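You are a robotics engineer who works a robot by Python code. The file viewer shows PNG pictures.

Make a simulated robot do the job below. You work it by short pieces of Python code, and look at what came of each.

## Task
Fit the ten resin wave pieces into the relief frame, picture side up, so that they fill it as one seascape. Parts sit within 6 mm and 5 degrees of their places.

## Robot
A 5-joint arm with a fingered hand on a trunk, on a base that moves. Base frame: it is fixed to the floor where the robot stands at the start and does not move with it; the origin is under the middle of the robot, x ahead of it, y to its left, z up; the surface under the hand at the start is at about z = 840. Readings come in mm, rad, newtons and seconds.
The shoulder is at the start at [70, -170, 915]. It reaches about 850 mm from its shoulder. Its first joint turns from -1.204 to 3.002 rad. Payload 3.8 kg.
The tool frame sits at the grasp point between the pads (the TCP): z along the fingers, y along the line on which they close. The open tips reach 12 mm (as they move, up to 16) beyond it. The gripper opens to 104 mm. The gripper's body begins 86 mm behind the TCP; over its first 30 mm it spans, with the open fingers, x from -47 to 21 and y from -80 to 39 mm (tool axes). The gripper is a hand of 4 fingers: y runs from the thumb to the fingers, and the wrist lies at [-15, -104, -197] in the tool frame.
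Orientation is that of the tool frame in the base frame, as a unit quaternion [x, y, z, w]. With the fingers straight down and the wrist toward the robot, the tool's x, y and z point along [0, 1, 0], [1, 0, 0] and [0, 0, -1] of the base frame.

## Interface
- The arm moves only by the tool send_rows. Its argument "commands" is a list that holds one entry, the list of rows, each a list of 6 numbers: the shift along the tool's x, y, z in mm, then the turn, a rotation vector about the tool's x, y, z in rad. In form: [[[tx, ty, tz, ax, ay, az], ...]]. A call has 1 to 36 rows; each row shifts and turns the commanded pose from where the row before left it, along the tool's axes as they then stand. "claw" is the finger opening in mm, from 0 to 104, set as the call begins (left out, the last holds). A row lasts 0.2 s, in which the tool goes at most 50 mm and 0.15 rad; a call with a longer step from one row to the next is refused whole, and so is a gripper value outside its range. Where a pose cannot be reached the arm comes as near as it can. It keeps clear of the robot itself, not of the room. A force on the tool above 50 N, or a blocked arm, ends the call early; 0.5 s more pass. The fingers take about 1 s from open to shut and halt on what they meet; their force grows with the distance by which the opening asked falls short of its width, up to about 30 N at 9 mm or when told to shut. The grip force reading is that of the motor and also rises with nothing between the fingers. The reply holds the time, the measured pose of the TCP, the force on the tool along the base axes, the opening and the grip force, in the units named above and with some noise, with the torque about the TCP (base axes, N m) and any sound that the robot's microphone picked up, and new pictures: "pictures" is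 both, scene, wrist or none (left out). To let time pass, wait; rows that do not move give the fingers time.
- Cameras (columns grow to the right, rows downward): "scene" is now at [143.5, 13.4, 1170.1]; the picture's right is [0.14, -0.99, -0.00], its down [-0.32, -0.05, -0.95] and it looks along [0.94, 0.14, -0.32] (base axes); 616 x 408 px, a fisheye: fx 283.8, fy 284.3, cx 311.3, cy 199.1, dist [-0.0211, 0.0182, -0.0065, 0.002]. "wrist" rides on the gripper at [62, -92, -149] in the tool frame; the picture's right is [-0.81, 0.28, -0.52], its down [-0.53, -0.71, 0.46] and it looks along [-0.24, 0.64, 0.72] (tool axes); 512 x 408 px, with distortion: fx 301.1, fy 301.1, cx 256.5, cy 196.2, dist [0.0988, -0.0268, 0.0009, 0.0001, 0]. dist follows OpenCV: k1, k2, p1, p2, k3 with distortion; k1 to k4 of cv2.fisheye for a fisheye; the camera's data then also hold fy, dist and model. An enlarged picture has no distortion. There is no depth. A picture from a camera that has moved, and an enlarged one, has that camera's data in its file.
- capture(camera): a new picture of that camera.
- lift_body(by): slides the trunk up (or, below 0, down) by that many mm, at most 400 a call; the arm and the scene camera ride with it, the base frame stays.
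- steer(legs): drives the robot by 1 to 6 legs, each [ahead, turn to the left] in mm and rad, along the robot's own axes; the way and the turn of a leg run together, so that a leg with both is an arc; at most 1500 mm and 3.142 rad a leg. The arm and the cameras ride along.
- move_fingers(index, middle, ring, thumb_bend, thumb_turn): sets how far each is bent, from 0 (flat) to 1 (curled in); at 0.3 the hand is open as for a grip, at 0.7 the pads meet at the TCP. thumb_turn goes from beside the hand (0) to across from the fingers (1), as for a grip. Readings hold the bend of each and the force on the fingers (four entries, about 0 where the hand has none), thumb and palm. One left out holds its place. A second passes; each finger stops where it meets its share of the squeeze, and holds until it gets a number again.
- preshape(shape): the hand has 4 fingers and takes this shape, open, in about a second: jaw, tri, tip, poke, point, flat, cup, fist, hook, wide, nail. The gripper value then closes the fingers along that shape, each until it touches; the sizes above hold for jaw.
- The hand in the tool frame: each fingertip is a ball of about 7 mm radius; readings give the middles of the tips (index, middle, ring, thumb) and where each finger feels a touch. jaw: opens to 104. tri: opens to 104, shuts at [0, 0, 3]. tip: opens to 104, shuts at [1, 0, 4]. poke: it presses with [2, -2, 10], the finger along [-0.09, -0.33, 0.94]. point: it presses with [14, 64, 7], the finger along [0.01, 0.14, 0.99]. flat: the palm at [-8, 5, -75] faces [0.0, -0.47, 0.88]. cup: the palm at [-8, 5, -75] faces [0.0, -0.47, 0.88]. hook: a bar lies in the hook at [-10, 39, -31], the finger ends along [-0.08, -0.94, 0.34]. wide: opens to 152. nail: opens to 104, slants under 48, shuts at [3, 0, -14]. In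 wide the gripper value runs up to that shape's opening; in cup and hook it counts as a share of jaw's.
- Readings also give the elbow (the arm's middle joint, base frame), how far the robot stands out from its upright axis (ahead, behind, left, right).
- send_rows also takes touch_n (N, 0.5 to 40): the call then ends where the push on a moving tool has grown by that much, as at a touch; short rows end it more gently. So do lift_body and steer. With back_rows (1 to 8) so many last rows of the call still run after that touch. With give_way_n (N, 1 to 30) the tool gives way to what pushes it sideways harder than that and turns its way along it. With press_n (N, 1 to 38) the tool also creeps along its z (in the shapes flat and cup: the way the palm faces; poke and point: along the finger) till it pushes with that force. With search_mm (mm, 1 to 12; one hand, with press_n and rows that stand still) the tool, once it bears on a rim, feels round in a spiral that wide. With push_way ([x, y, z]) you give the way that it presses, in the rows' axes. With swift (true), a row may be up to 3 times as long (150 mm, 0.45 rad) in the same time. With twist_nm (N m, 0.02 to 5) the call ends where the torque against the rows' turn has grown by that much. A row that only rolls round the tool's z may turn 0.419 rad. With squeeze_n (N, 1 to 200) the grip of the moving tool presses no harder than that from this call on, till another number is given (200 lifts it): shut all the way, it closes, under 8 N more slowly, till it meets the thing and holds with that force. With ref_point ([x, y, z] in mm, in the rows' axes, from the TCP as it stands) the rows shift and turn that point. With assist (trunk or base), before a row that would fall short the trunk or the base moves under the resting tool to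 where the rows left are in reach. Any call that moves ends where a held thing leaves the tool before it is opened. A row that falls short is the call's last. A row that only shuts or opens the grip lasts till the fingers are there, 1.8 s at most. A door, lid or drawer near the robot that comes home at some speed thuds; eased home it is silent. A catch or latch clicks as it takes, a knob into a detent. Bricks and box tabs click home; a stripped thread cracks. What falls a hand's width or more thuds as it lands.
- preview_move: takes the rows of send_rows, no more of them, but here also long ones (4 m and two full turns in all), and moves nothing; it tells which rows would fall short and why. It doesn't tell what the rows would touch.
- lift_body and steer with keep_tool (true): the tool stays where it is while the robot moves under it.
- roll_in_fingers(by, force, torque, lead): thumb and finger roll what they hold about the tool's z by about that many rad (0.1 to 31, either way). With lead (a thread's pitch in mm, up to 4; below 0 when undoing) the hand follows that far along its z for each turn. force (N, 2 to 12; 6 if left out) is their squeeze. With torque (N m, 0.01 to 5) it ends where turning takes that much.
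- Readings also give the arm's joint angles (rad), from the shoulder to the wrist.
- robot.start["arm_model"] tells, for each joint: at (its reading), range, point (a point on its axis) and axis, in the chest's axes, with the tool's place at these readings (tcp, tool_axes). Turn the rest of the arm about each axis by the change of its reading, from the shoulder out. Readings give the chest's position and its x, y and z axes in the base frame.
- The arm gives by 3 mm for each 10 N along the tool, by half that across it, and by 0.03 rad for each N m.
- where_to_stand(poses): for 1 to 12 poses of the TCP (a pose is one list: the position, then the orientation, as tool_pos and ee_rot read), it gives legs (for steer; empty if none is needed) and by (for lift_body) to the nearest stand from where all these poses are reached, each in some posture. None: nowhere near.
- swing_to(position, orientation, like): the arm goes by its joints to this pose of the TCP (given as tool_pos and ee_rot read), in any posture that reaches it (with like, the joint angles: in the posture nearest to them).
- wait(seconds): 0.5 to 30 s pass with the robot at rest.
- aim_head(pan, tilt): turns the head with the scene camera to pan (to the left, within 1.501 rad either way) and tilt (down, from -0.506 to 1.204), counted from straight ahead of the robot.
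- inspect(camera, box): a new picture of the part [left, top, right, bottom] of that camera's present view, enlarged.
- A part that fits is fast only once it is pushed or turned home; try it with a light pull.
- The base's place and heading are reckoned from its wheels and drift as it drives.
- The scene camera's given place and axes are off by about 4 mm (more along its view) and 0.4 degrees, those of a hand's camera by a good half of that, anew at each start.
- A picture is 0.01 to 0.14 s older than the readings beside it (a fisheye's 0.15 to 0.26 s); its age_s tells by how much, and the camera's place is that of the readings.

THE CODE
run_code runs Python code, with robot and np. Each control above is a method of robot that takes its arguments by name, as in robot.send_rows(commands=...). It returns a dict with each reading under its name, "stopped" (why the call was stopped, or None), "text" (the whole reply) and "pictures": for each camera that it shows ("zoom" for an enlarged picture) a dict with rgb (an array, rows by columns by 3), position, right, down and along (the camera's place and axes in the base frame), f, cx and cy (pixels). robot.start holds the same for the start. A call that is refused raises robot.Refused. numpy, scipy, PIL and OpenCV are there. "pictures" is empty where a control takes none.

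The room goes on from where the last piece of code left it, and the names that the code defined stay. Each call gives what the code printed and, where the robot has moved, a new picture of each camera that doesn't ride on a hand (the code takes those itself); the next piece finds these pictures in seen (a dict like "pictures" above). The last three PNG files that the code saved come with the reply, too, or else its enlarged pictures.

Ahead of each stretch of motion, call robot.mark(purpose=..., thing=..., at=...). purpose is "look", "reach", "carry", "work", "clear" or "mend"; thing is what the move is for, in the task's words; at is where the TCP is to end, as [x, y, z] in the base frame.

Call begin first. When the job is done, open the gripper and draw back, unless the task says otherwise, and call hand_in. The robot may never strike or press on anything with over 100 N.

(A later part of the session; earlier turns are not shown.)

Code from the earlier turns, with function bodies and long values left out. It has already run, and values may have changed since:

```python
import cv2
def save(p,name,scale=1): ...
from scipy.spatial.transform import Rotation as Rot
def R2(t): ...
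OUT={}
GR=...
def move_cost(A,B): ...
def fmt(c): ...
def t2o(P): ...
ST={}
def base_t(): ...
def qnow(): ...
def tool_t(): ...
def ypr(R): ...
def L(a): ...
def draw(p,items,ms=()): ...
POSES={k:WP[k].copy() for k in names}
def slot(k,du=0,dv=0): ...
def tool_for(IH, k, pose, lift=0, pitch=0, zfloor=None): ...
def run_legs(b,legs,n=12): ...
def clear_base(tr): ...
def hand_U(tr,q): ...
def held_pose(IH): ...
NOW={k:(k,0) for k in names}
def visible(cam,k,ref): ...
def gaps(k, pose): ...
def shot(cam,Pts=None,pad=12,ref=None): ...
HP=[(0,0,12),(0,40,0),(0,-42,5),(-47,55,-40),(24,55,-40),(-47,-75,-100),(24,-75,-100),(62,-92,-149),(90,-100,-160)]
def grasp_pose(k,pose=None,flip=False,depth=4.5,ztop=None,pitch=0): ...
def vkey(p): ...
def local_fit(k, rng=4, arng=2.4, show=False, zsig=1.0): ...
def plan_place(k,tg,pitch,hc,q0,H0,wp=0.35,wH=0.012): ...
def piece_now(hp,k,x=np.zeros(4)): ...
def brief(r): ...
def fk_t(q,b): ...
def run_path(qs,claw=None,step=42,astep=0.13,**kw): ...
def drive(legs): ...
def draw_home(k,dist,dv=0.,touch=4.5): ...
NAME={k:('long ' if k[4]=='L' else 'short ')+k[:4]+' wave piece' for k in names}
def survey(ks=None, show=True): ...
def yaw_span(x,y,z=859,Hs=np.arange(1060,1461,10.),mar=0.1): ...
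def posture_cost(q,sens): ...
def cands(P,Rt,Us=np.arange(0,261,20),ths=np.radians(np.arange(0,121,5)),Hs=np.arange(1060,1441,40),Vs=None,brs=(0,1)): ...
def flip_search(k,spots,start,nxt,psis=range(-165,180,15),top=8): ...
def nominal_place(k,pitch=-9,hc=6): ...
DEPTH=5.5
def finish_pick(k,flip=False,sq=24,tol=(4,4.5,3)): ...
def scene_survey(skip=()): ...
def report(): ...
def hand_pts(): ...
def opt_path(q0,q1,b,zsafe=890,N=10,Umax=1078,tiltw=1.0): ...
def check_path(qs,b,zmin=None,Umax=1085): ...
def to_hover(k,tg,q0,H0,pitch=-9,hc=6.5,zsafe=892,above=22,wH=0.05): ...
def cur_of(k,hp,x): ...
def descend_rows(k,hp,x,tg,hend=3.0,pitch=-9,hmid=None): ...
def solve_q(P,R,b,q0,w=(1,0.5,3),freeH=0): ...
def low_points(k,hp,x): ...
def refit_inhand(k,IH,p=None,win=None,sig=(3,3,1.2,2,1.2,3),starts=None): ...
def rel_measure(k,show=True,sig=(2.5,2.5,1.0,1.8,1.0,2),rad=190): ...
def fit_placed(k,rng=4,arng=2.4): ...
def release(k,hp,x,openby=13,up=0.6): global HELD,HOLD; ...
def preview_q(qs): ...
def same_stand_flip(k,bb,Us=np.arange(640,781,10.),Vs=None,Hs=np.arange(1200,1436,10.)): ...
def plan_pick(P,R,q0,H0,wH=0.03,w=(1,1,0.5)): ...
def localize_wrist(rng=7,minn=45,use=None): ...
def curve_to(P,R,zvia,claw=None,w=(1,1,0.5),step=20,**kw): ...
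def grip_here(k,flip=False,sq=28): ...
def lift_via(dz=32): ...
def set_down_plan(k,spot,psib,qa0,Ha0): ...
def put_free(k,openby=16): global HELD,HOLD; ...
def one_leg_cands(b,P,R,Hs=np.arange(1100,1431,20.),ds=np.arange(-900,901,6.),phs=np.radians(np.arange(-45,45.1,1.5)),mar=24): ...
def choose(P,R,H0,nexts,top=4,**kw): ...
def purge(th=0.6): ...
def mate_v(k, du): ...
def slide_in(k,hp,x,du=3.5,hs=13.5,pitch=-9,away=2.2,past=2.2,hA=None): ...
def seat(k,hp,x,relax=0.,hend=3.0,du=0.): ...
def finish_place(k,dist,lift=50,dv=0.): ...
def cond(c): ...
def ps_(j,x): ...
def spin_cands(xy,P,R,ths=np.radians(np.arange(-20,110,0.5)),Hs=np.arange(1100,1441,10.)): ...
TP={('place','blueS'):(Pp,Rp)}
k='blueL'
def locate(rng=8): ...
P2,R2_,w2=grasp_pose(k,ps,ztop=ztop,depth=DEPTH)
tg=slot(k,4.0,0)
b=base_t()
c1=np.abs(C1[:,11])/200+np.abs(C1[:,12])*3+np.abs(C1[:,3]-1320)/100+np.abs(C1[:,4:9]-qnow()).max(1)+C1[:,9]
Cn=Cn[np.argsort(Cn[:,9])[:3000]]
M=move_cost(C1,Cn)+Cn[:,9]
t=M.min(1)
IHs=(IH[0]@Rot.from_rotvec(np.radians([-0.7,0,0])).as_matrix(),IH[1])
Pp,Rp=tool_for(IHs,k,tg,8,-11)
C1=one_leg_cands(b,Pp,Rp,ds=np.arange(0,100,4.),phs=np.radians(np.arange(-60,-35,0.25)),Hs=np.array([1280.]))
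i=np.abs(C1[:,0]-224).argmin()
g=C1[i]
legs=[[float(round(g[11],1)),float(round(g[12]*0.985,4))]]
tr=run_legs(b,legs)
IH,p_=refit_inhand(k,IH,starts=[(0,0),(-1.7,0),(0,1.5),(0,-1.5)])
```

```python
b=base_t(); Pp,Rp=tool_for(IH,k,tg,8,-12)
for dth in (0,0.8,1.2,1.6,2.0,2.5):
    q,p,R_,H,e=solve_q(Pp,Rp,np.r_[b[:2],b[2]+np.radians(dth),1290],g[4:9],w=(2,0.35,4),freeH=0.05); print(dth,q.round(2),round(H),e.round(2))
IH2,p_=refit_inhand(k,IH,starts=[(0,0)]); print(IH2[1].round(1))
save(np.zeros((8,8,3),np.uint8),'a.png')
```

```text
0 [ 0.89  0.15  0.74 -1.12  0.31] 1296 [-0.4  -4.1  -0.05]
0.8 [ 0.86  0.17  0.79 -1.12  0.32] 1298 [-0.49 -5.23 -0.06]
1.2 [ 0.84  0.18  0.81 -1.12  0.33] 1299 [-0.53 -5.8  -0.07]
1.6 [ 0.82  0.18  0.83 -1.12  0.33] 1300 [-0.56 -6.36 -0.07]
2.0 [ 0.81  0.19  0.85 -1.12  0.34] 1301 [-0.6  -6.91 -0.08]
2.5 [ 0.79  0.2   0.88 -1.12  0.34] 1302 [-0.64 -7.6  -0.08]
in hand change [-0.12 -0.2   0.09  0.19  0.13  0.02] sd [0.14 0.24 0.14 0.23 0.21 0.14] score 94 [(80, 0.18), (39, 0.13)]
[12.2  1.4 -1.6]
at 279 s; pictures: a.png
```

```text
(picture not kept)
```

```python
IH=IH2
for dth in (-2,-2.5,-3,-3.5):
    q,p,R_,H,e=solve_q(Pp,Rp,np.r_[b[:2],b[2]+np.radians(dth),1270],g[4:9],w=(2,0.35,4),freeH=0.05); print(dth,q.round(2),round(H),e.round(2))
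drive([[0.,-0.049]]); locate()
for H0 in (1230,1250,1270,1290): plan_place(k,tg,-12,8,g[4:9],H0,wH=0.05)
```

```text
-2 [ 0.97  0.12  0.68 -1.18  0.29] 1272 [-0.18 -1.64 -0.02]
-2.5 [ 0.99  0.11  0.63 -1.17  0.29] 1271 [-0.1  -0.94 -0.01]
-3 [ 1.02  0.1   0.58 -1.15  0.28] 1270 [-0.03 -0.25 -0.  ]
-3.5 [ 1.05  0.09  0.52 -1.14  0.28] 1269 [0.05 0.42 0.01]
t279.9 stop=None tcp[ 688.4 -610.1  925.1] ypr[-58.2   0.7  -0.1] base[ 223.3 -366.4] th24.8 H1371.6 q[-0.31  0.7   2.1  -1.79  1.67] w24.5 F[-0.6, 0.1, -2.6] ff27.8
expected [ 223.7 -367.2] 24.9 settled by [-0.1  1.1]
  scene navyL [-0.7 -0.7] 0.07 (148, 0.06) 
  scene navyS [-0.7 -0.9] 0.04 (131, 0.12) 
  scene mintL [-1.   0.3] 0.05 (148, 0.08) 
corr [-0.8 -0.4] 0.2 err [0.2 0.4 0.4]
base [ 223.7 -366.2] 24.78 clear 52
place q [ 1.02  0.11  0.73 -1.3   0.28] H 1230.1 left-over [-0.03 -0.31 -0.  ]
place q [ 1.02  0.11  0.66 -1.23  0.28] H 1250.1 left-over [-0.02 -0.15 -0.  ]
place q [ 1.03  0.11  0.57 -1.15  0.28] H 1269.9 left-over [0.01 0.09 0.  ]
place q [ 1.06  0.1   0.43 -1.06  0.28] H 1288.7 left-over [0.07 0.48 0.01]
at 280 s; pictures: scene, a.png
```

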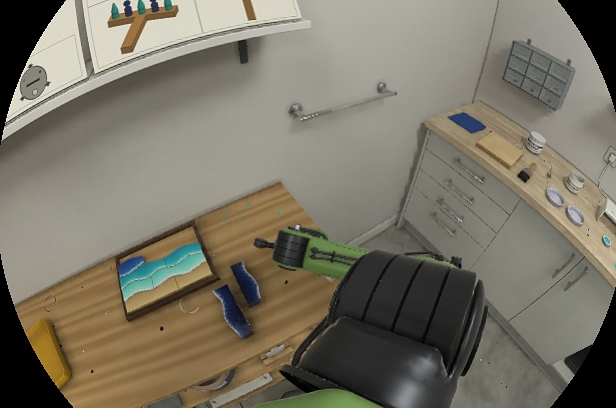

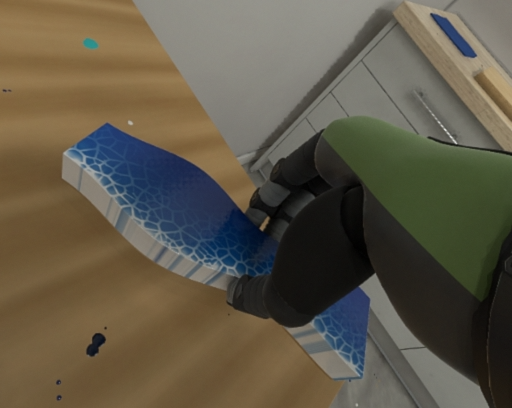

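```python
tgh=slot(k,5.5,-5.5)
qh,Hh=plan_place(k,tgh,-12,33,g[4:9],1240,wH=0.1)
bH=base_t(); qs=opt_path(qnow(),qh,bH,zsafe=896,N=12,Umax=1062,tiltw=3); check_path(qs,bH,890)
print(np.array([np.r_[fk_t(q,bH)[0],ypr(fk_t(q,bH)[1])] for q in qs]).round(0))
run_path(qs)
x,hp=rel_measure(k,show=False,rad=230)
pn,h,pit,rol=piece_now(hp,k,x); gp=gaps(k,np.r_[pn[:2],np.radians(pn[2])]); print(pn-tgh,h)
r=brief(robot.lift_body(by=float(round(-(h-35),1))))
x,hp=rel_measure(k,rad=230); low_points(k,hp,x)
```

```text
place q [ 1.    0.12  0.82 -1.35  0.27] H 1240.1 left-over [-0.16 -1.48 -0.02]
path: lowest 896, farthest 1044, tilt 11
[[ 689. -609.  926.  -58.    1.   -0.]
 [ 720. -588.  927.  -55.   -1.    1.]
 [ 751. -565.  930.  -51.   -2.    2.]
 [ 781. -542.  934.  -47.   -4.    3.]
 [ 810. -518.  940.  -43.   -5.    3.]
 [ 837. -493.  947.  -38.   -6.    4.]
 [ 863. -467.  955.  -33.   -7.    4.]
 [ 887. -441.  964.  -28.   -8.    5.]
 [ 909. -413.  974.  -23.   -9.    5.]
 [ 929. -386.  986.  -18.   -9.    5.]
 [ 946. -357.  998.  -12.  -10.    5.]
 [ 960. -329. 1012.   -6.  -10.    5.]
 [ 971. -300. 1027.   -0.  -10.    4.]
 [ 979. -272. 1044.    6.  -10.    4.]]
t283.7 stop=None tcp[ 977.6 -270.8 1042.4] ypr[  6.  -10.    3.6] base[ 224.7 -365.1] th24.8 H1371.3 q[ 1.    0.12  0.82 -1.35  0.27] w24.1 F[-0.7, 0.1, -2.4] ff27.1
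in hand change [ 0.13 -0.04 -0.66 -0.92  0.68  1.93] sd [0.12 0.21 0.14 0.2  0.19 0.12] score 108 [(80, 0.1), (38, 0.06)]
surroundings offset [ 1.51 -0.95  0.06 -0.37] sd [0.05 0.06 0.03 0.17] [('frame', 21, 0.13), ('frame', 9, 0.32), ('mintL', 37, 0.12), ('mintS', 12, 0.07), ('tealL', 86, 0.18), ('tealS', 95, 0.12), ('blueS', 40, 0.36)]
piece [ 971.39 -259.05    1.93] height 163.3 pitch -11.4 roll -0.7 {'right': -4.9, 'tealL': (-1.4, 1.0), 'tealS': (-0.0, 5.9), 'blueS': 3.7}
[-2.88424432  0.67546928  1.92916161] 163.31178415034702
t285.8 stop=None tcp[ 978.4 -272.   915.6] ypr[ 6.  -9.9  3.7] base[ 223.9 -365.4] th24.8 H1244.3 q[ 1.    0.12  0.82 -1.34  0.27] w24.2 F[-0.3, 0.1, -1.5] ff26.6
in hand change [ 0.13  0.42 -0.01 -0.04  0.07 -1.13] sd [0.12 0.21 0.13 0.2  0.19 0.13] score 109 [(80, 0.1), (38, 0.08)]
surroundings offset [ 1.09 -0.77  0.14 -0.  ] sd [0.06 0.08 0.04 0.19] [('frame', 57, 0.1), ('frame', 6, 0.13), ('tealL', 64, 0.12), ('tealS', 69, 0.08), ('tealS', 4, 0.37), ('blueS', 25, 0.05)]
piece [ 972.72 -258.62    0.73] height 36.5 pitch -11.3 roll -1.0 {'right': -3.9, 'tealL': (2.1, 3.4), 'tealS': (1.7, 5.4), 'blueS': 3.0}
   far-left h 31.8 gap right 195.6 left 105.2 far 54.2
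   far-right h 33.8 gap right -3.2 left 304.0 far 44.0
   near-right h 43.6 gap right -4.0 left 304.8 far 93.0
   near-left h 38.0 gap right 195.2 left 105.6 far 85.0
   lowest h 30.3 gap right 145.2 left 155.6 far 41.5
at 286 s; pictures: scene, a.png
```

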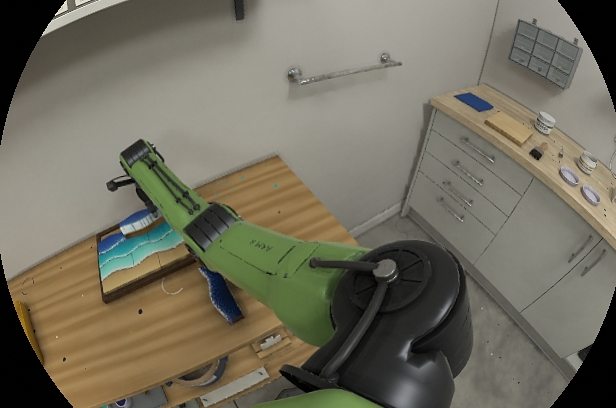

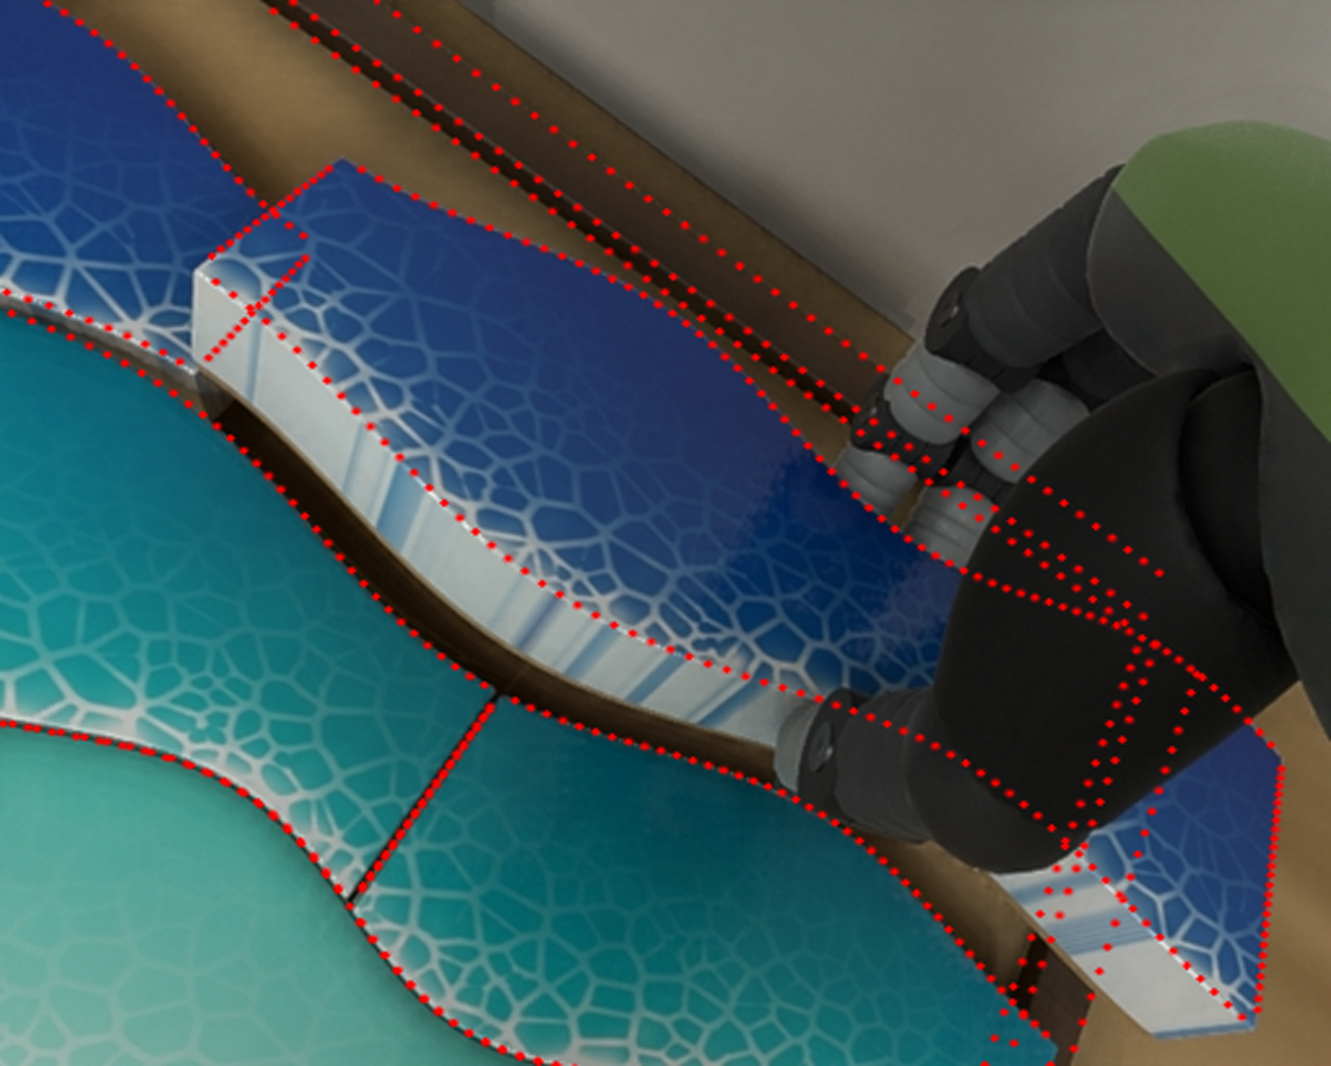

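```python
print(mate_v(k,4.5), slot(k))
x,hp,sg=slide_in(k,hp,x,du=4.6,hs=13.2,pitch=-11.8,away=2.0,past=4.0,hA=31)
```

```text
(np.float64(-255.72164769771373), np.float64(-1.0)) [ 968.77228584 -254.2216477     0.        ]
left-over turn [-0.08 -0.36 -0.01]
t288.5 stop=None tcp[ 979.1 -265.1  891.6] ypr[ 5.1 -9.7  4.8] base[ 225.  -366.6] th24.8 H1244.4 q[ 0.99  0.11  0.75 -1.26  0.3 ] w24.2 F[-0.2, -1.7, -2.5] ff26.9
in hand change [-0.2  -0.34 -0.03 -0.41 -0.03  0.64] sd [0.12 0.22 0.13 0.21 0.19 0.13] score 105 [(80, 0.13), (38, 0.07)]
surroundings offset [-0.52  0.59  0.1   0.17] sd [0.07 0.11 0.04 0.19] [('frame', 58, 0.12), ('tealL', 62, 0.08), ('tealS', 22, 0.05), ('tealS', 14, 0.18), ('blueS', 19, 0.39)]
piece [ 973.07 -253.47    0.61] height 12.3 pitch -11.3 roll 0.0 {'right': 1.3, 'tealL': (2.3, 3.4), 'tealS': (3.3, 4.4), 'blueS': -2.2}
   far-left h 9.3 gap right 200.8 left 100.0 far 53.3
   far-right h 8.0 gap right 1.9 left 298.9 far 44.2
   near-right h 17.8 gap right 1.2 left 299.6 far 93.3
   near-left h 15.4 gap right 200.4 left 100.4 far 84.0
   lowest h 6.9 gap right 28.9 left 271.9 far 39.1
at 289 s; pictures: scene, a.png
```

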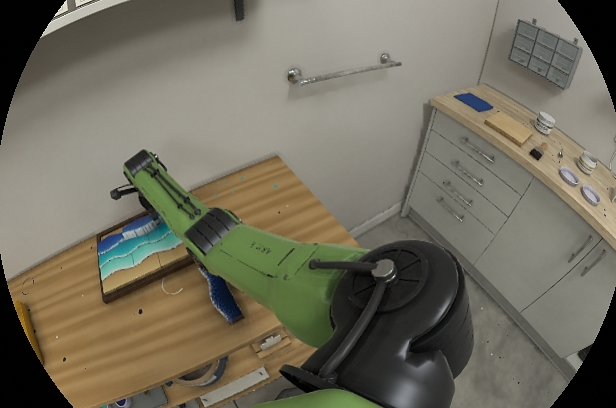

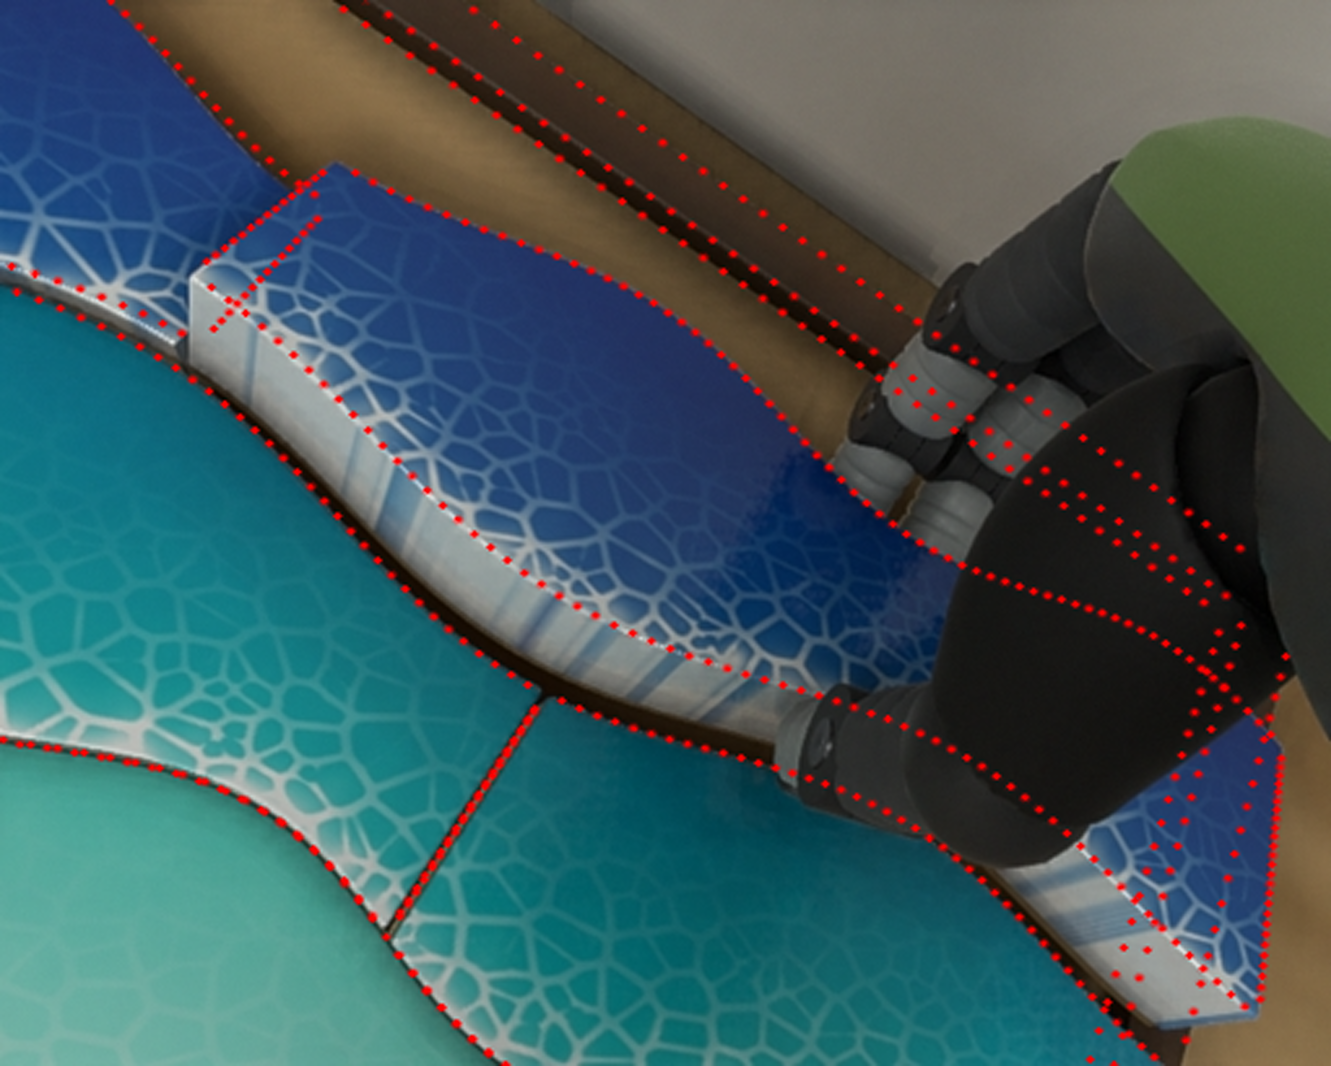

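```python
POSES['blueS@2']=slot('blueS',1.4,-0.2); POSES['blueS@2'][2]=np.radians(1.2); NOW['blueS']=('blueS@2',1)
x,hp=seat(k,hp,x,relax=0.0)
```

```text
t290.6 stop=stopped in row 7: the force on the tool changed by as much as was asked; the commanded pose now lies on the row's line, as far along as the tool got tcp[ 978.9 -263.7  885.6] ypr[  5.  -10.3   4.8] base[ 224.7 -366.8] th24.8 H1244.3 q[ 1.    0.11  0.72 -1.24  0.3 ] w24.2 F[0.4, -3.4, -2.2] ff27.7
[[9.9, 19.2, 3.8], [-8.5, 16.0, 3.9], None, [-0.6, -19.2, 3.5]] [14.7, 12.2, 0.0, 0.0, 26.9, 0.0]
in hand change [ 0.06 -0.04  0.14  0.76 -0.12 -0.17] sd [0.13 0.22 0.14 0.21 0.19 0.13] score 105 [(80, 0.14), (38, 0.09)]
surroundings offset [ 1.32 -0.49 -0.02 -0.34] sd [0.07 0.1  0.04 0.19] [('frame', 57, 0.1), ('tealL', 61, 0.15), ('tealS', 19, 0.04), ('tealS', 13, 0.05), ('blueS', 26, 0.26)]
piece [ 973.25 -253.22    0.41] height 7.3 pitch -11.5 roll 0.5 {'right': 1.6, 'tealL': (2.6, 3.7), 'tealS': (3.6, 4.2), 'blueS': -0.4}
   far-left h 5.1 gap right 200.9 left 99.9 far 52.4
   far-right h 2.0 gap right 2.0 left 298.8 far 44.8
   near-right h 12.0 gap right 1.6 left 299.2 far 93.8
   near-left h 11.4 gap right 200.7 left 100.1 far 83.1
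   lowest h 1.1 gap right 25.6 left 275.2 far 39.5
at 291 s; pictures: scene, a.png
```

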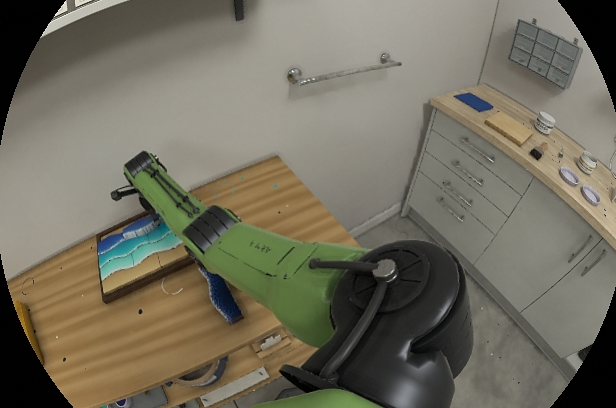

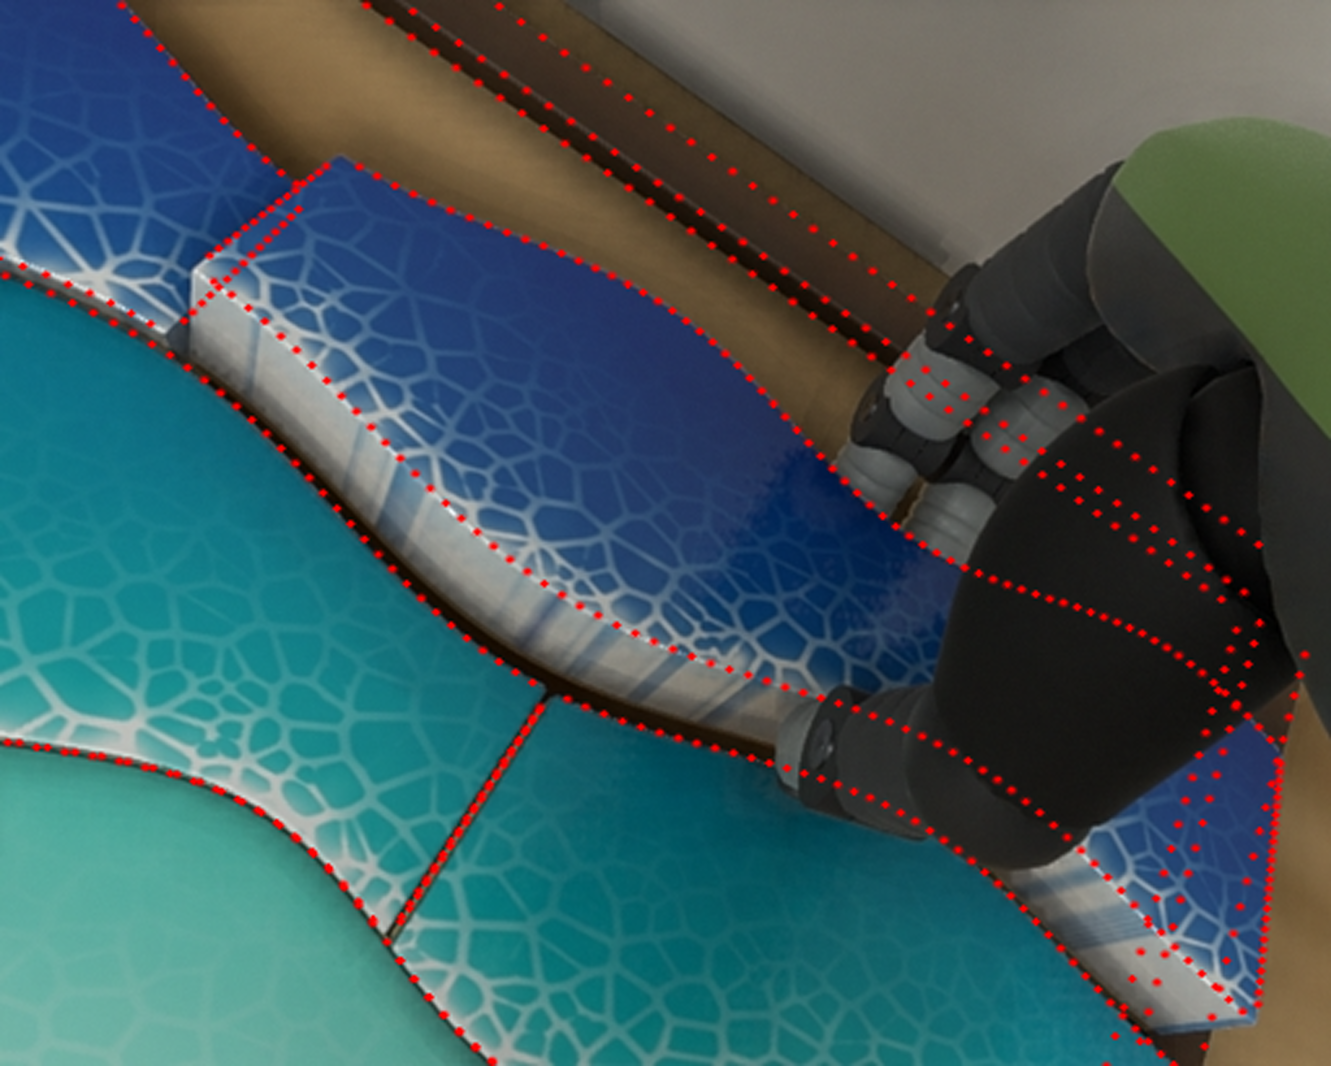

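```python
release(k,hp,x)
```

```text
t292.0 stop=None tcp[ 977.1 -263.9  886.5] ypr[  5.  -10.3   4.8] base[ 224.6 -366.2] th24.8 H1244.4 q[ 0.99  0.11  0.72 -1.25  0.3 ] w36.7 F[-0.4, 0.5, -0.3] ff0.1
blueL [ 7.3 -0.7] 1.38 (115, 0.24) {'right': -0.6, 'tealL': (4.1, 5.9), 'tealS': (5.8, 9.0), 'blueS': 1.6} 
  6dof [-0.24  0.61  0.63 -0.33 -0.33 -0.01] sd [0.07 0.17 0.12 0.19 0.23 0.07]
tips [[1000.3, -253.0, 879.8], [1002.2, -272.0, 876.8], [949.4, -266.7, 888.3]] top 881.8
at 292 s; pictures: scene, a.png
```

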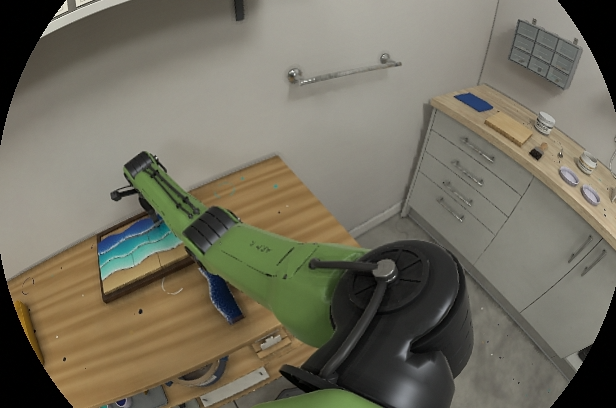

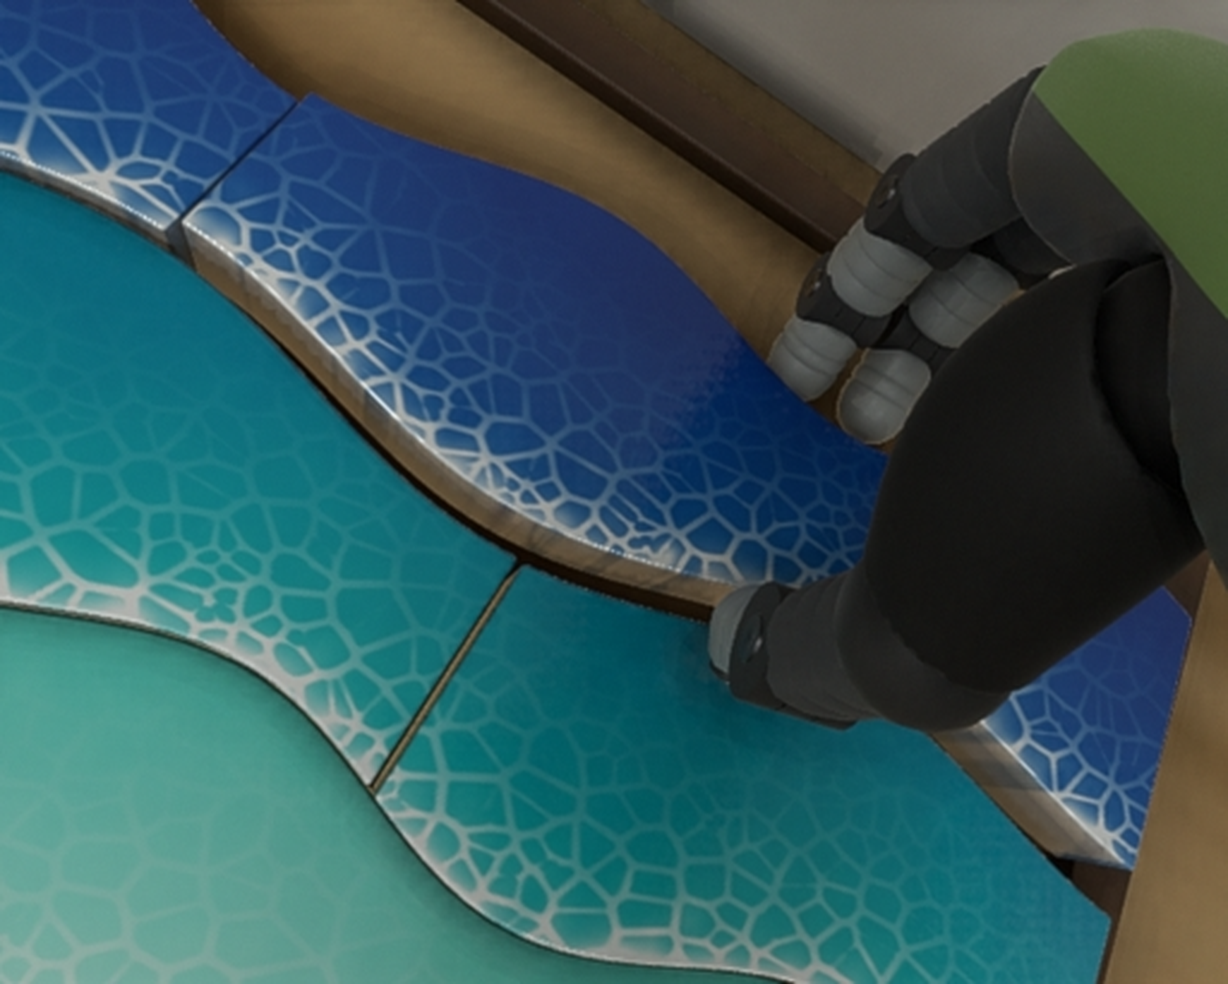

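```python
r=draw_home(k,11.0,0.3)
robot.mark(purpose='clear',thing=NAME[k],at=L(t2o(tool_t()[0]+[0,0,55])))
r=brief(robot.lift_body(by=55.0))
POSES[NOW[k][0]]=slot(k,1.0,0); survey([k,'blueS'])
```

```text
t294.6 stop=None tcp[ 973.1 -263.7  895. ] ypr[  5.  -10.2   4.8] base[ 224.6 -366.2] th24.8 H1244.4 q[ 0.97  0.1   0.79 -1.3   0.31] w35.9 F[-0.5, -0.4, 0.5] ff0.0
t295.9 stop=None tcp[ 972.4 -263.1  948.3] ypr[  5.  -10.3   4.8] base[ 223.6 -366.1] th24.8 H1299.5 q[ 0.97  0.1   0.79 -1.3   0.31] w36.6 F[0.2, -0.3, 0.1] ff0.2
wrist 17 blueS@2 [0.9 0.5] -0.72 (63, 0.08)
wrist 17 blueL@1 [0.9 1.5] -0.0 (112, 0.12)
sandL [0.5 0.5] 0.1 {'near': 0.4, 'left': 0.2, 'sandS': 1.3, 'mintL': (0.1, 0.1), 'mintS': (-0.2, 0.8)}
sandS [0.1 0.2] 0.1 {'near': -0.0, 'right': 0.8, 'sandL': 1.3, 'mintL': (0.6, 0.9)}
mintL [ 0.7 -0.1] 0.0 {'right': 0.3, 'sandL': (0.1, 0.1), 'sandS': (0.6, 0.9), 'mintS': 0.4, 'tealL': (-0.3, 0.3), 'tealS': (-0.1, 0.2)}
mintS [ 0.7 -0.6] 0.3 {'left': 0.9, 'sandL': (-0.2, 0.8), 'mintL': 0.4, 'tealL': (-0.3, 0.4)}
tealL [ 0.8 -0.6] -0.1 {'left': 1.0, 'mintL': (-0.3, 0.3), 'mintS': (-0.3, 0.4), 'tealS': 0.1, 'blueS': (0.5, 1.6), 'blueL': (0.2, 1.2)}
tealS [0.8 0.2] 0.1 {'right': 0.6, 'mintL': (-0.1, 0.2), 'tealL': 0.1, 'blueL': (0.5, 1.2)}
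blueS [1.9 0. ] 0.5 {'left': 0.6, 'tealL': (0.5, 1.6), 'blueL': -0.5}
blueL [1.6 1.4] 0.0 {'right': 2.2, 'tealL': (0.2, 1.1), 'tealS': (0.5, 1.2), 'blueS': -0.5}
at 296 s; pictures: scene, a.png
```

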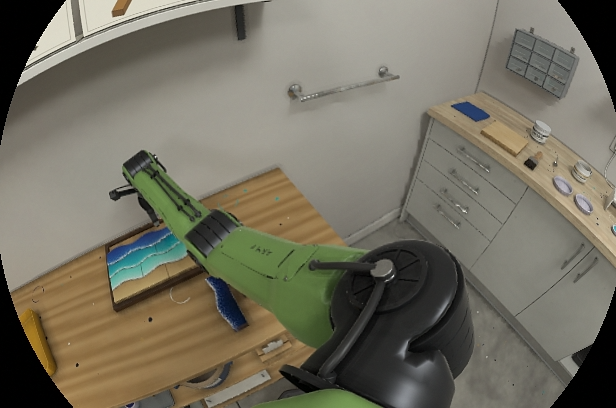

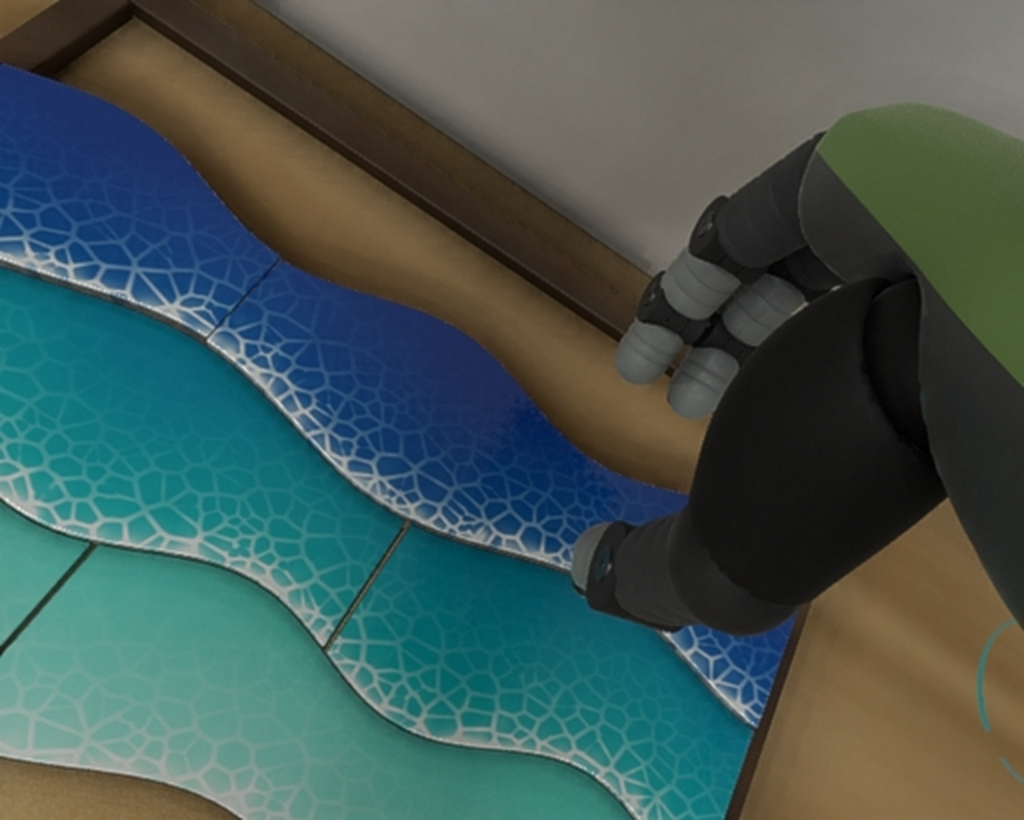

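```python
for j in ('navyL','navyS'):
    print(j,[ (du,gaps(j,slot(j,du))) for du in (0,3)])
k='navyL'; P,R,w=grasp_pose(k,depth=DEPTH); print(P,ypr(R),w)
oL=OUT['navyL']@R2(POSES['navyL'][2]).T+POSES['navyL'][:2]; oS=OUT['navyS']@R2(POSES['navyS'][2]).T+POSES['navyS'][:2]; print('gap',np.linalg.norm(oL[:,None]-oS[None],axis=2).min(), oS.min(0),oS.max(0),oL.min(0),oL.max(0))
b=base_t()
C1=one_leg_cands(b,P,R,ds=np.arange(-420,-60,4.),phs=np.radians(np.arange(15,70,1.0)),Hs=np.arange(1300,1431,10.)); print(len(C1))
c1=np.abs(C1[:,11])/200+np.abs(C1[:,12])*3+np.abs(C1[:,3]-1300)/100+np.abs(C1[:,4:9]-qnow()).max(1)+C1[:,9]
Pn,Rn=nominal_place(k,pitch=-9); print(Pn,ypr(Rn))
for i in np.argsort(c1)[:12]:
    C2=one_leg_cands(np.r_[C1[i,:3],1400],Pn,Rn,ds=np.arange(100,420,5.),phs=np.radians(np.arange(-50,10,1.0)),Hs=np.arange(1160,1400,20.))
    s=''
    if len(C2): j=np.argmin(C2[:,9]+np.abs(C2[:,3]-1400)/100+np.abs(C2[:,11])/200); s=fmt(C2[j])+str(C2[j,11:].round(2))
    print(f'{c1[i]:.1f}',fmt(C1[i]),C1[i,11:].round(3),'->',s)
pts=Pn+np.array(HP)@Rn.T; print(pts.round(0))
save(np.zeros((8,8,3),np.uint8),'a.png')
```

```text
navyL [(0, {'far': 6.3, 'left': 0.6, 'blueS': (-2.4, -1.6), 'blueL': (-2.3, -1.4)}), (3, {'far': 3.3, 'left': 0.6, 'blueS': (0.7, 1.4), 'blueL': (0.7, 1.6)})]
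navyS [(0, {'far': 6.3, 'right': 0.6, 'blueL': (-2.1, -1.2)}), (3, {'far': 3.3, 'right': 0.6, 'blueL': (0.9, 1.9)})]
[ 670.5697245  -356.10850005  867.76221111] [-90.48608006  -0.           0.        ] 49.64999999999718
gap 24.38615504903506 [ 673.33534181 -457.81007231] [ 812.91982618 -405.31676708] [ 598.68028215 -381.61785179] [ 762.95864933 -330.6521198 ]
73
[1017.21255176 -144.21320674  889.58700763] [-1.01246255 -8.99861787 -0.158376  ]
6.8 U75 V-519 th67 H1430 q[ 0.48  0.47  0.7  -1.74  2.41] cost0.1 sens0.00 [-217.778    0.733] -> U260 V-266 th41 H1340 q[ 0.8   0.35  0.71 -1.11  0.53] cost0.0 sens0.00[315.65  -0.45]
6.8 U72 V-522 th67 H1420 q[ 0.51  0.48  0.7  -1.76  2.4 ] cost0.2 sens0.00 [-222.236    0.733] -> U257 V-270 th41 H1320 q[ 0.84  0.34  0.71 -1.15  0.52] cost0.0 sens0.00[315.18  -0.45]
6.8 U81 V-510 th66 H1430 q[ 0.46  0.46  0.75 -1.77  2.41] cost0.2 sens0.00 [-206.807    0.716] -> U262 V-267 th41 H1340 q[ 0.79  0.35  0.73 -1.12  0.53] cost0.0 sens0.00[305.52  -0.44]
7.0 U68 V-526 th67 H1410 q[ 0.51  0.48  0.73 -1.8   2.39] cost0.5 sens0.00 [-228.092    0.733] -> U258 V-266 th41 H1340 q[ 0.8   0.35  0.7  -1.1   0.53] cost0.0 sens0.00[325.19  -0.45]
7.0 U87 V-502 th65 H1430 q[ 0.42  0.45  0.83 -1.8   2.41] cost0.5 sens0.00 [-196.092    0.698] -> U265 V-268 th41 H1340 q[ 0.78  0.34  0.75 -1.13  0.54] cost0.0 sens0.00[295.8   -0.42]
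7.0 U63 V-534 th68 H1410 q[ 0.53  0.49  0.68 -1.77  2.39] cost0.4 sens0.00 [-237.605    0.75 ] -> U264 V-259 th40 H1340 q[ 0.79  0.33  0.73 -1.12  0.52] cost0.0 sens0.00[343.91  -0.49]
7.0 U77 V-515 th66 H1420 q[ 0.46  0.47  0.79 -1.8   2.4 ] cost0.5 sens0.00 [-213.259    0.716] -> U262 V-267 th41 H1340 q[ 0.79  0.35  0.72 -1.11  0.53] cost0.0 sens0.00[311.7   -0.44]
7.1 U60 V-538 th68 H1400 q[ 0.53  0.5   0.71 -1.8   2.38] cost0.6 sens0.00 [-243.025    0.75 ] -> U264 V-259 th40 H1340 q[ 0.8   0.33  0.72 -1.11  0.52] cost0.0 sens0.00[348.94  -0.49]
7.2 U67 V-530 th68 H1420 q[ 0.53  0.49  0.64 -1.74  2.39] cost0.5 sens0.00 [-231.68    0.75] -> U254 V-269 th41 H1320 q[ 0.84  0.35  0.7  -1.14  0.51] cost0.0 sens0.00[323.75  -0.47]
7.2 U70 V-527 th68 H1430 q[ 0.51  0.48  0.65 -1.72  2.4 ] cost0.4 sens0.00 [-227.225    0.75 ] -> U255 V-269 th41 H1320 q[ 0.84  0.35  0.7  -1.14  0.51] cost0.0 sens0.00[319.75  -0.47]
7.3 U95 V-492 th64 H1430 q[ 0.38  0.44  0.9  -1.83  2.41] cost0.9 sens0.00 [-183.486    0.681] -> U257 V-278 th42 H1320 q[ 0.83  0.35  0.71 -1.15  0.53] cost0.0 sens0.00[270.34  -0.38]
7.3 U56 V-545 th69 H1400 q[ 0.56  0.51  0.65 -1.78  2.38] cost0.7 sens0.00 [-251.366    0.768] -> U261 V-259 th40 H1340 q[ 0.79  0.34  0.72 -1.11  0.52] cost0.0 sens0.00[356.16  -0.51]
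[[1015. -144.  878.]
 [1057. -145.  883.]
 [ 975. -143.  891.]
 [1077. -192.  921.]
 [1078. -121.  920.]
 [ 958. -190. 1000.]
 [ 959. -119. 1000.]
 [ 951.  -81. 1051.]
 [ 945.  -52. 1063.]]
at 296 s; pictures: a.png
```

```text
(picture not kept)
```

```python
i=np.argsort(c1)[1]; g=C1[i]; legs=[[float(round(g[11],1)),float(round(g[12]*0.985,4))]]; tr=run_legs(b,legs); print(legs,clear_base(tr),hand_U(tr,qnow()))
robot.mark(purpose='reach',thing=NAME[k],at=L(t2o(P)))
drive(legs); locate()
P,R,w=grasp_pose(k,depth=DEPTH)
qg,Hg=plan_pick(P,R,g[4:9],1420,wH=0.02)
```

```text
[[-222.2, 0.722]] 52.16000109438335 1033.5421346397852
t298.9 stop=None tcp[561.2  48.7 949.6] ypr[ 46.8 -10.2   4.8] base[  67.7 -525.1] th66.4 H1299.5 q[ 0.98  0.1   0.79 -1.3   0.3 ] w36.6 F[-0.4, -0.1, 0.1] ff0.0
expected [  71.1 -521.3] 66.2 settled by [-0.4 -0.2]
  scene blueL [  1.4 -11. ] -0.65 (155, 0.17) 
  scene mintL [ 1.6 -9.8] -0.56 (123, 0.08) 
  scene sandL [ 3. -3.] -0.67 (112, 0.09) 
corr [  1.5 -10.4] -0.65 err [0.2 0.2 6.4]
base [  70.5 -524.1] 67.04 clear 184
pick q [ 0.49  0.48  0.72 -1.76  2.4 ] H 1422.7 left-over [ 0.   -0.02  0.01]
at 299 s; pictures: scene, a.png
```

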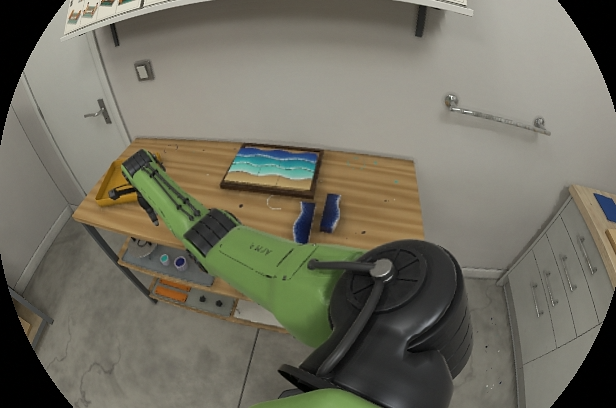

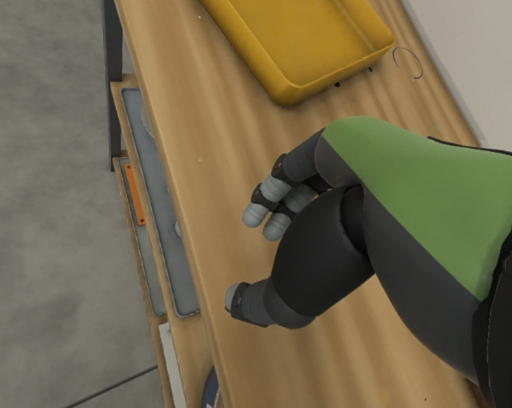

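```python
r=brief(robot.lift_body(by=float(round(Hg-base_t()[3],1))))
b=base_t(); qg,_=plan_pick(P,R,qg,b[3],wH=5)
qh=solve_q(P+[0,0,36],R,b,qg,w=(1,1,1))[0]
qs=opt_path(qnow(),qh,b,zsafe=888,N=12); check_path(qs,b,882)
print(np.array([np.r_[fk_t(q,b)[0],ypr(fk_t(q,b)[1])] for q in qs]).round(0))
run_path(qs,claw=57.0)
ps,ztop=local_fit(k,rng=8,show=True); psS,_=local_fit('navyS',rng=8) if visible('wrist','navyS',shot('wrist'))[1].sum()>20 else (None,None)
P2,R2_,w2=grasp_pose(k,ps,ztop=ztop,depth=DEPTH); pt,Rt=tool_t(); print(P2-pt, ypr(R2_), ypr(Rt), ST['fingertips'])
```

```text
t300.9 stop=None tcp[ 557.9   55.5 1070.7] ypr[ 47.4 -10.4   4.6] base[  72.5 -525.6] th67.0 H1422.0 q[ 0.98  0.1   0.79 -1.3   0.3 ] w36.6 F[-0.2, 0.6, -0.6] ff0.0
pick q [ 0.48  0.48  0.73 -1.77  2.4 ] H 1422.0 left-over [ 0.01 -0.04  0.03]
path: lowest 892, farthest 759, tilt 23
[[ 559.   54. 1073.   47.  -10.    5.]
 [ 575.   27. 1055.   37.  -14.    6.]
 [ 590.   -0. 1038.   27.  -17.    6.]
 [ 604.  -29. 1021.   16.  -20.    5.]
 [ 617.  -58. 1006.    5.  -22.    3.]
 [ 628.  -88.  990.   -7.  -23.    1.]
 [ 638. -119.  976.  -19.  -23.   -2.]
 [ 647. -151.  962.  -30.  -22.   -4.]
 [ 654. -184.  949.  -42.  -19.   -6.]
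 [ 660. -217.  937.  -52.  -16.   -7.]
 [ 665. -251.  926.  -62.  -12.   -7.]
 [ 668. -285.  917.  -72.   -7.   -6.]
 [ 670. -321.  909.  -81.   -3.   -3.]
 [ 671. -356.  904.  -90.    2.    1.]]
t305.6 stop=None tcp[ 669.8 -356.7  903.1] ypr[-90.1   2.    0.4] base[  72.3 -525.8] th67.0 H1422.0 q[ 0.44  0.5   0.91 -1.93  2.39] w55.3 F[0.3, 0.6, 0.3] ff0.1
navyL seen at [1.6 1. ] -0.25 dz -1.21 n 89 med 0.14
navyS seen at [1.5 2.3] 0.05 dz 0.27 n 110 med 0.05
[  2.49258884  -0.63165576 -36.51320817] [-90.72776007  -0.           0.        ] [-90.01785014   1.87636337   0.51475273] [[8.9, 35.0, 4.2], [-8.8, 35.8, 4.5], [-25.0, -7.3, -55.7], [0.3, -36.5, 3.2]]
at 306 s; pictures: scene, a.png
```

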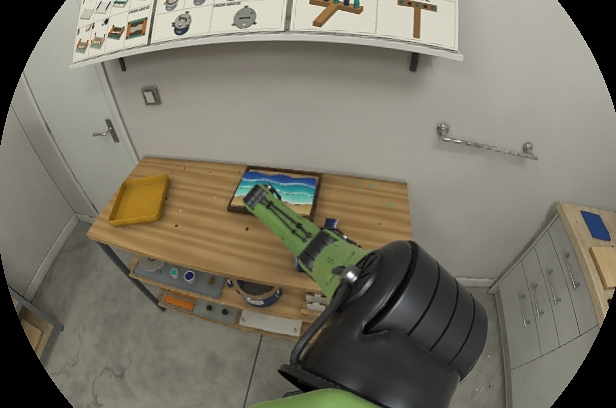

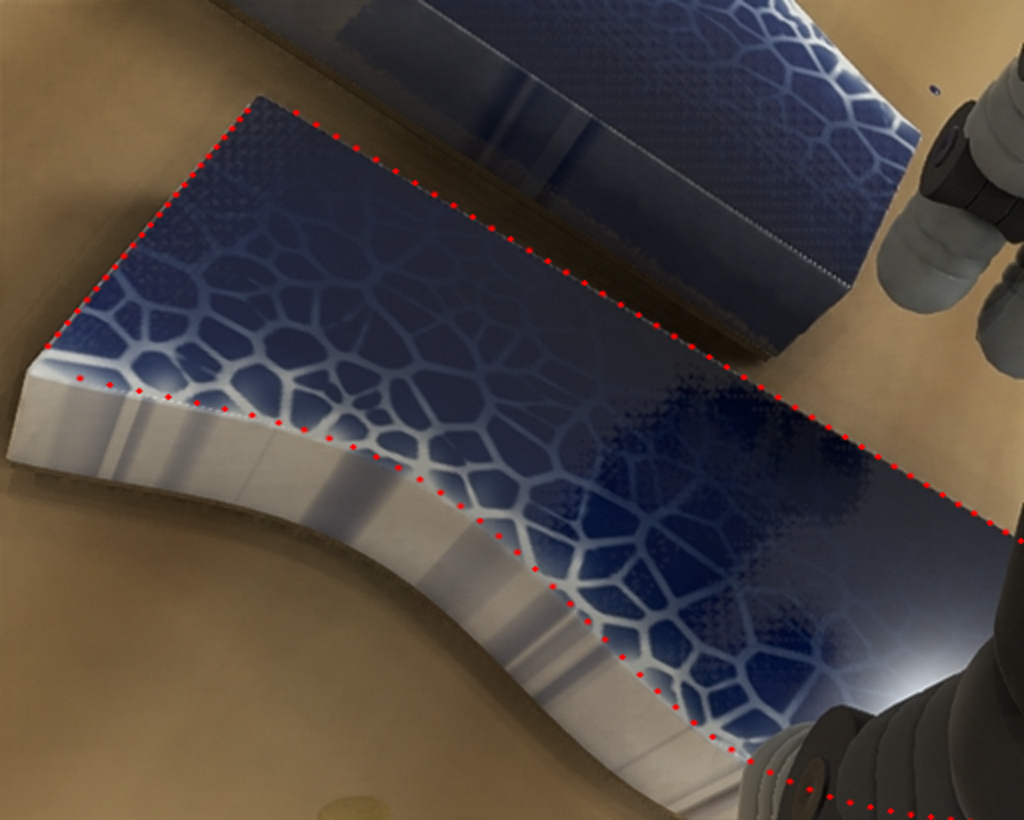

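```python
GR['navyL']=(-6,-1)
P2,R2_,w2=grasp_pose(k,ps,ztop=ztop+0.6,depth=DEPTH); print(P2,w2)
r=curve_to(P2+[0,0.4,0.3],R2_,zvia=P2[2]+24,step=5,touch_n=4)
assert not r['stopped']
r=grip_here(k,sq=30)
```

```text
[ 676.10692803 -355.53784246  867.1125086 ] 48.94999999999722
t307.9 stop=None tcp[ 676.5 -356.7  866.9] ypr[-91.1  -0.1  -0.1] base[  72.5 -525.7] th67.0 H1422.0 q[ 0.52  0.48  0.67 -1.75  2.4 ] w55.3 F[-1.0, -0.7, -0.5] ff0.0
navyL seen at [ 2.3 -0.6] 0.1 dz -1.28 n 78 med 0.16
left [-0.1 -1.3 -0.4]
t309.3 stop=None tcp[ 676.5 -356.9  866.9] ypr[-91.1  -0.1  -0.1] base[  72.6 -525.8] th67.0 H1422.0 q[ 0.51  0.48  0.68 -1.75  2.4 ] w38.3 F[-0.1, 0.4, -0.1] ff29.3
[14.4, 14.7, 0.0, 0.1, 28.9, 0.1] [[8.3, 24.8, 3.9], [-9.2, 24.8, 4.2], None, [0.0, -23.8, 2.8]]
navyL seen at [ 1.9 -0.8] -0.61 dz -1.26 n 79 med 0.13
in hand [ 5.7  3.8 -1.9] 1.0
at 309 s; pictures: scene, a.png
```

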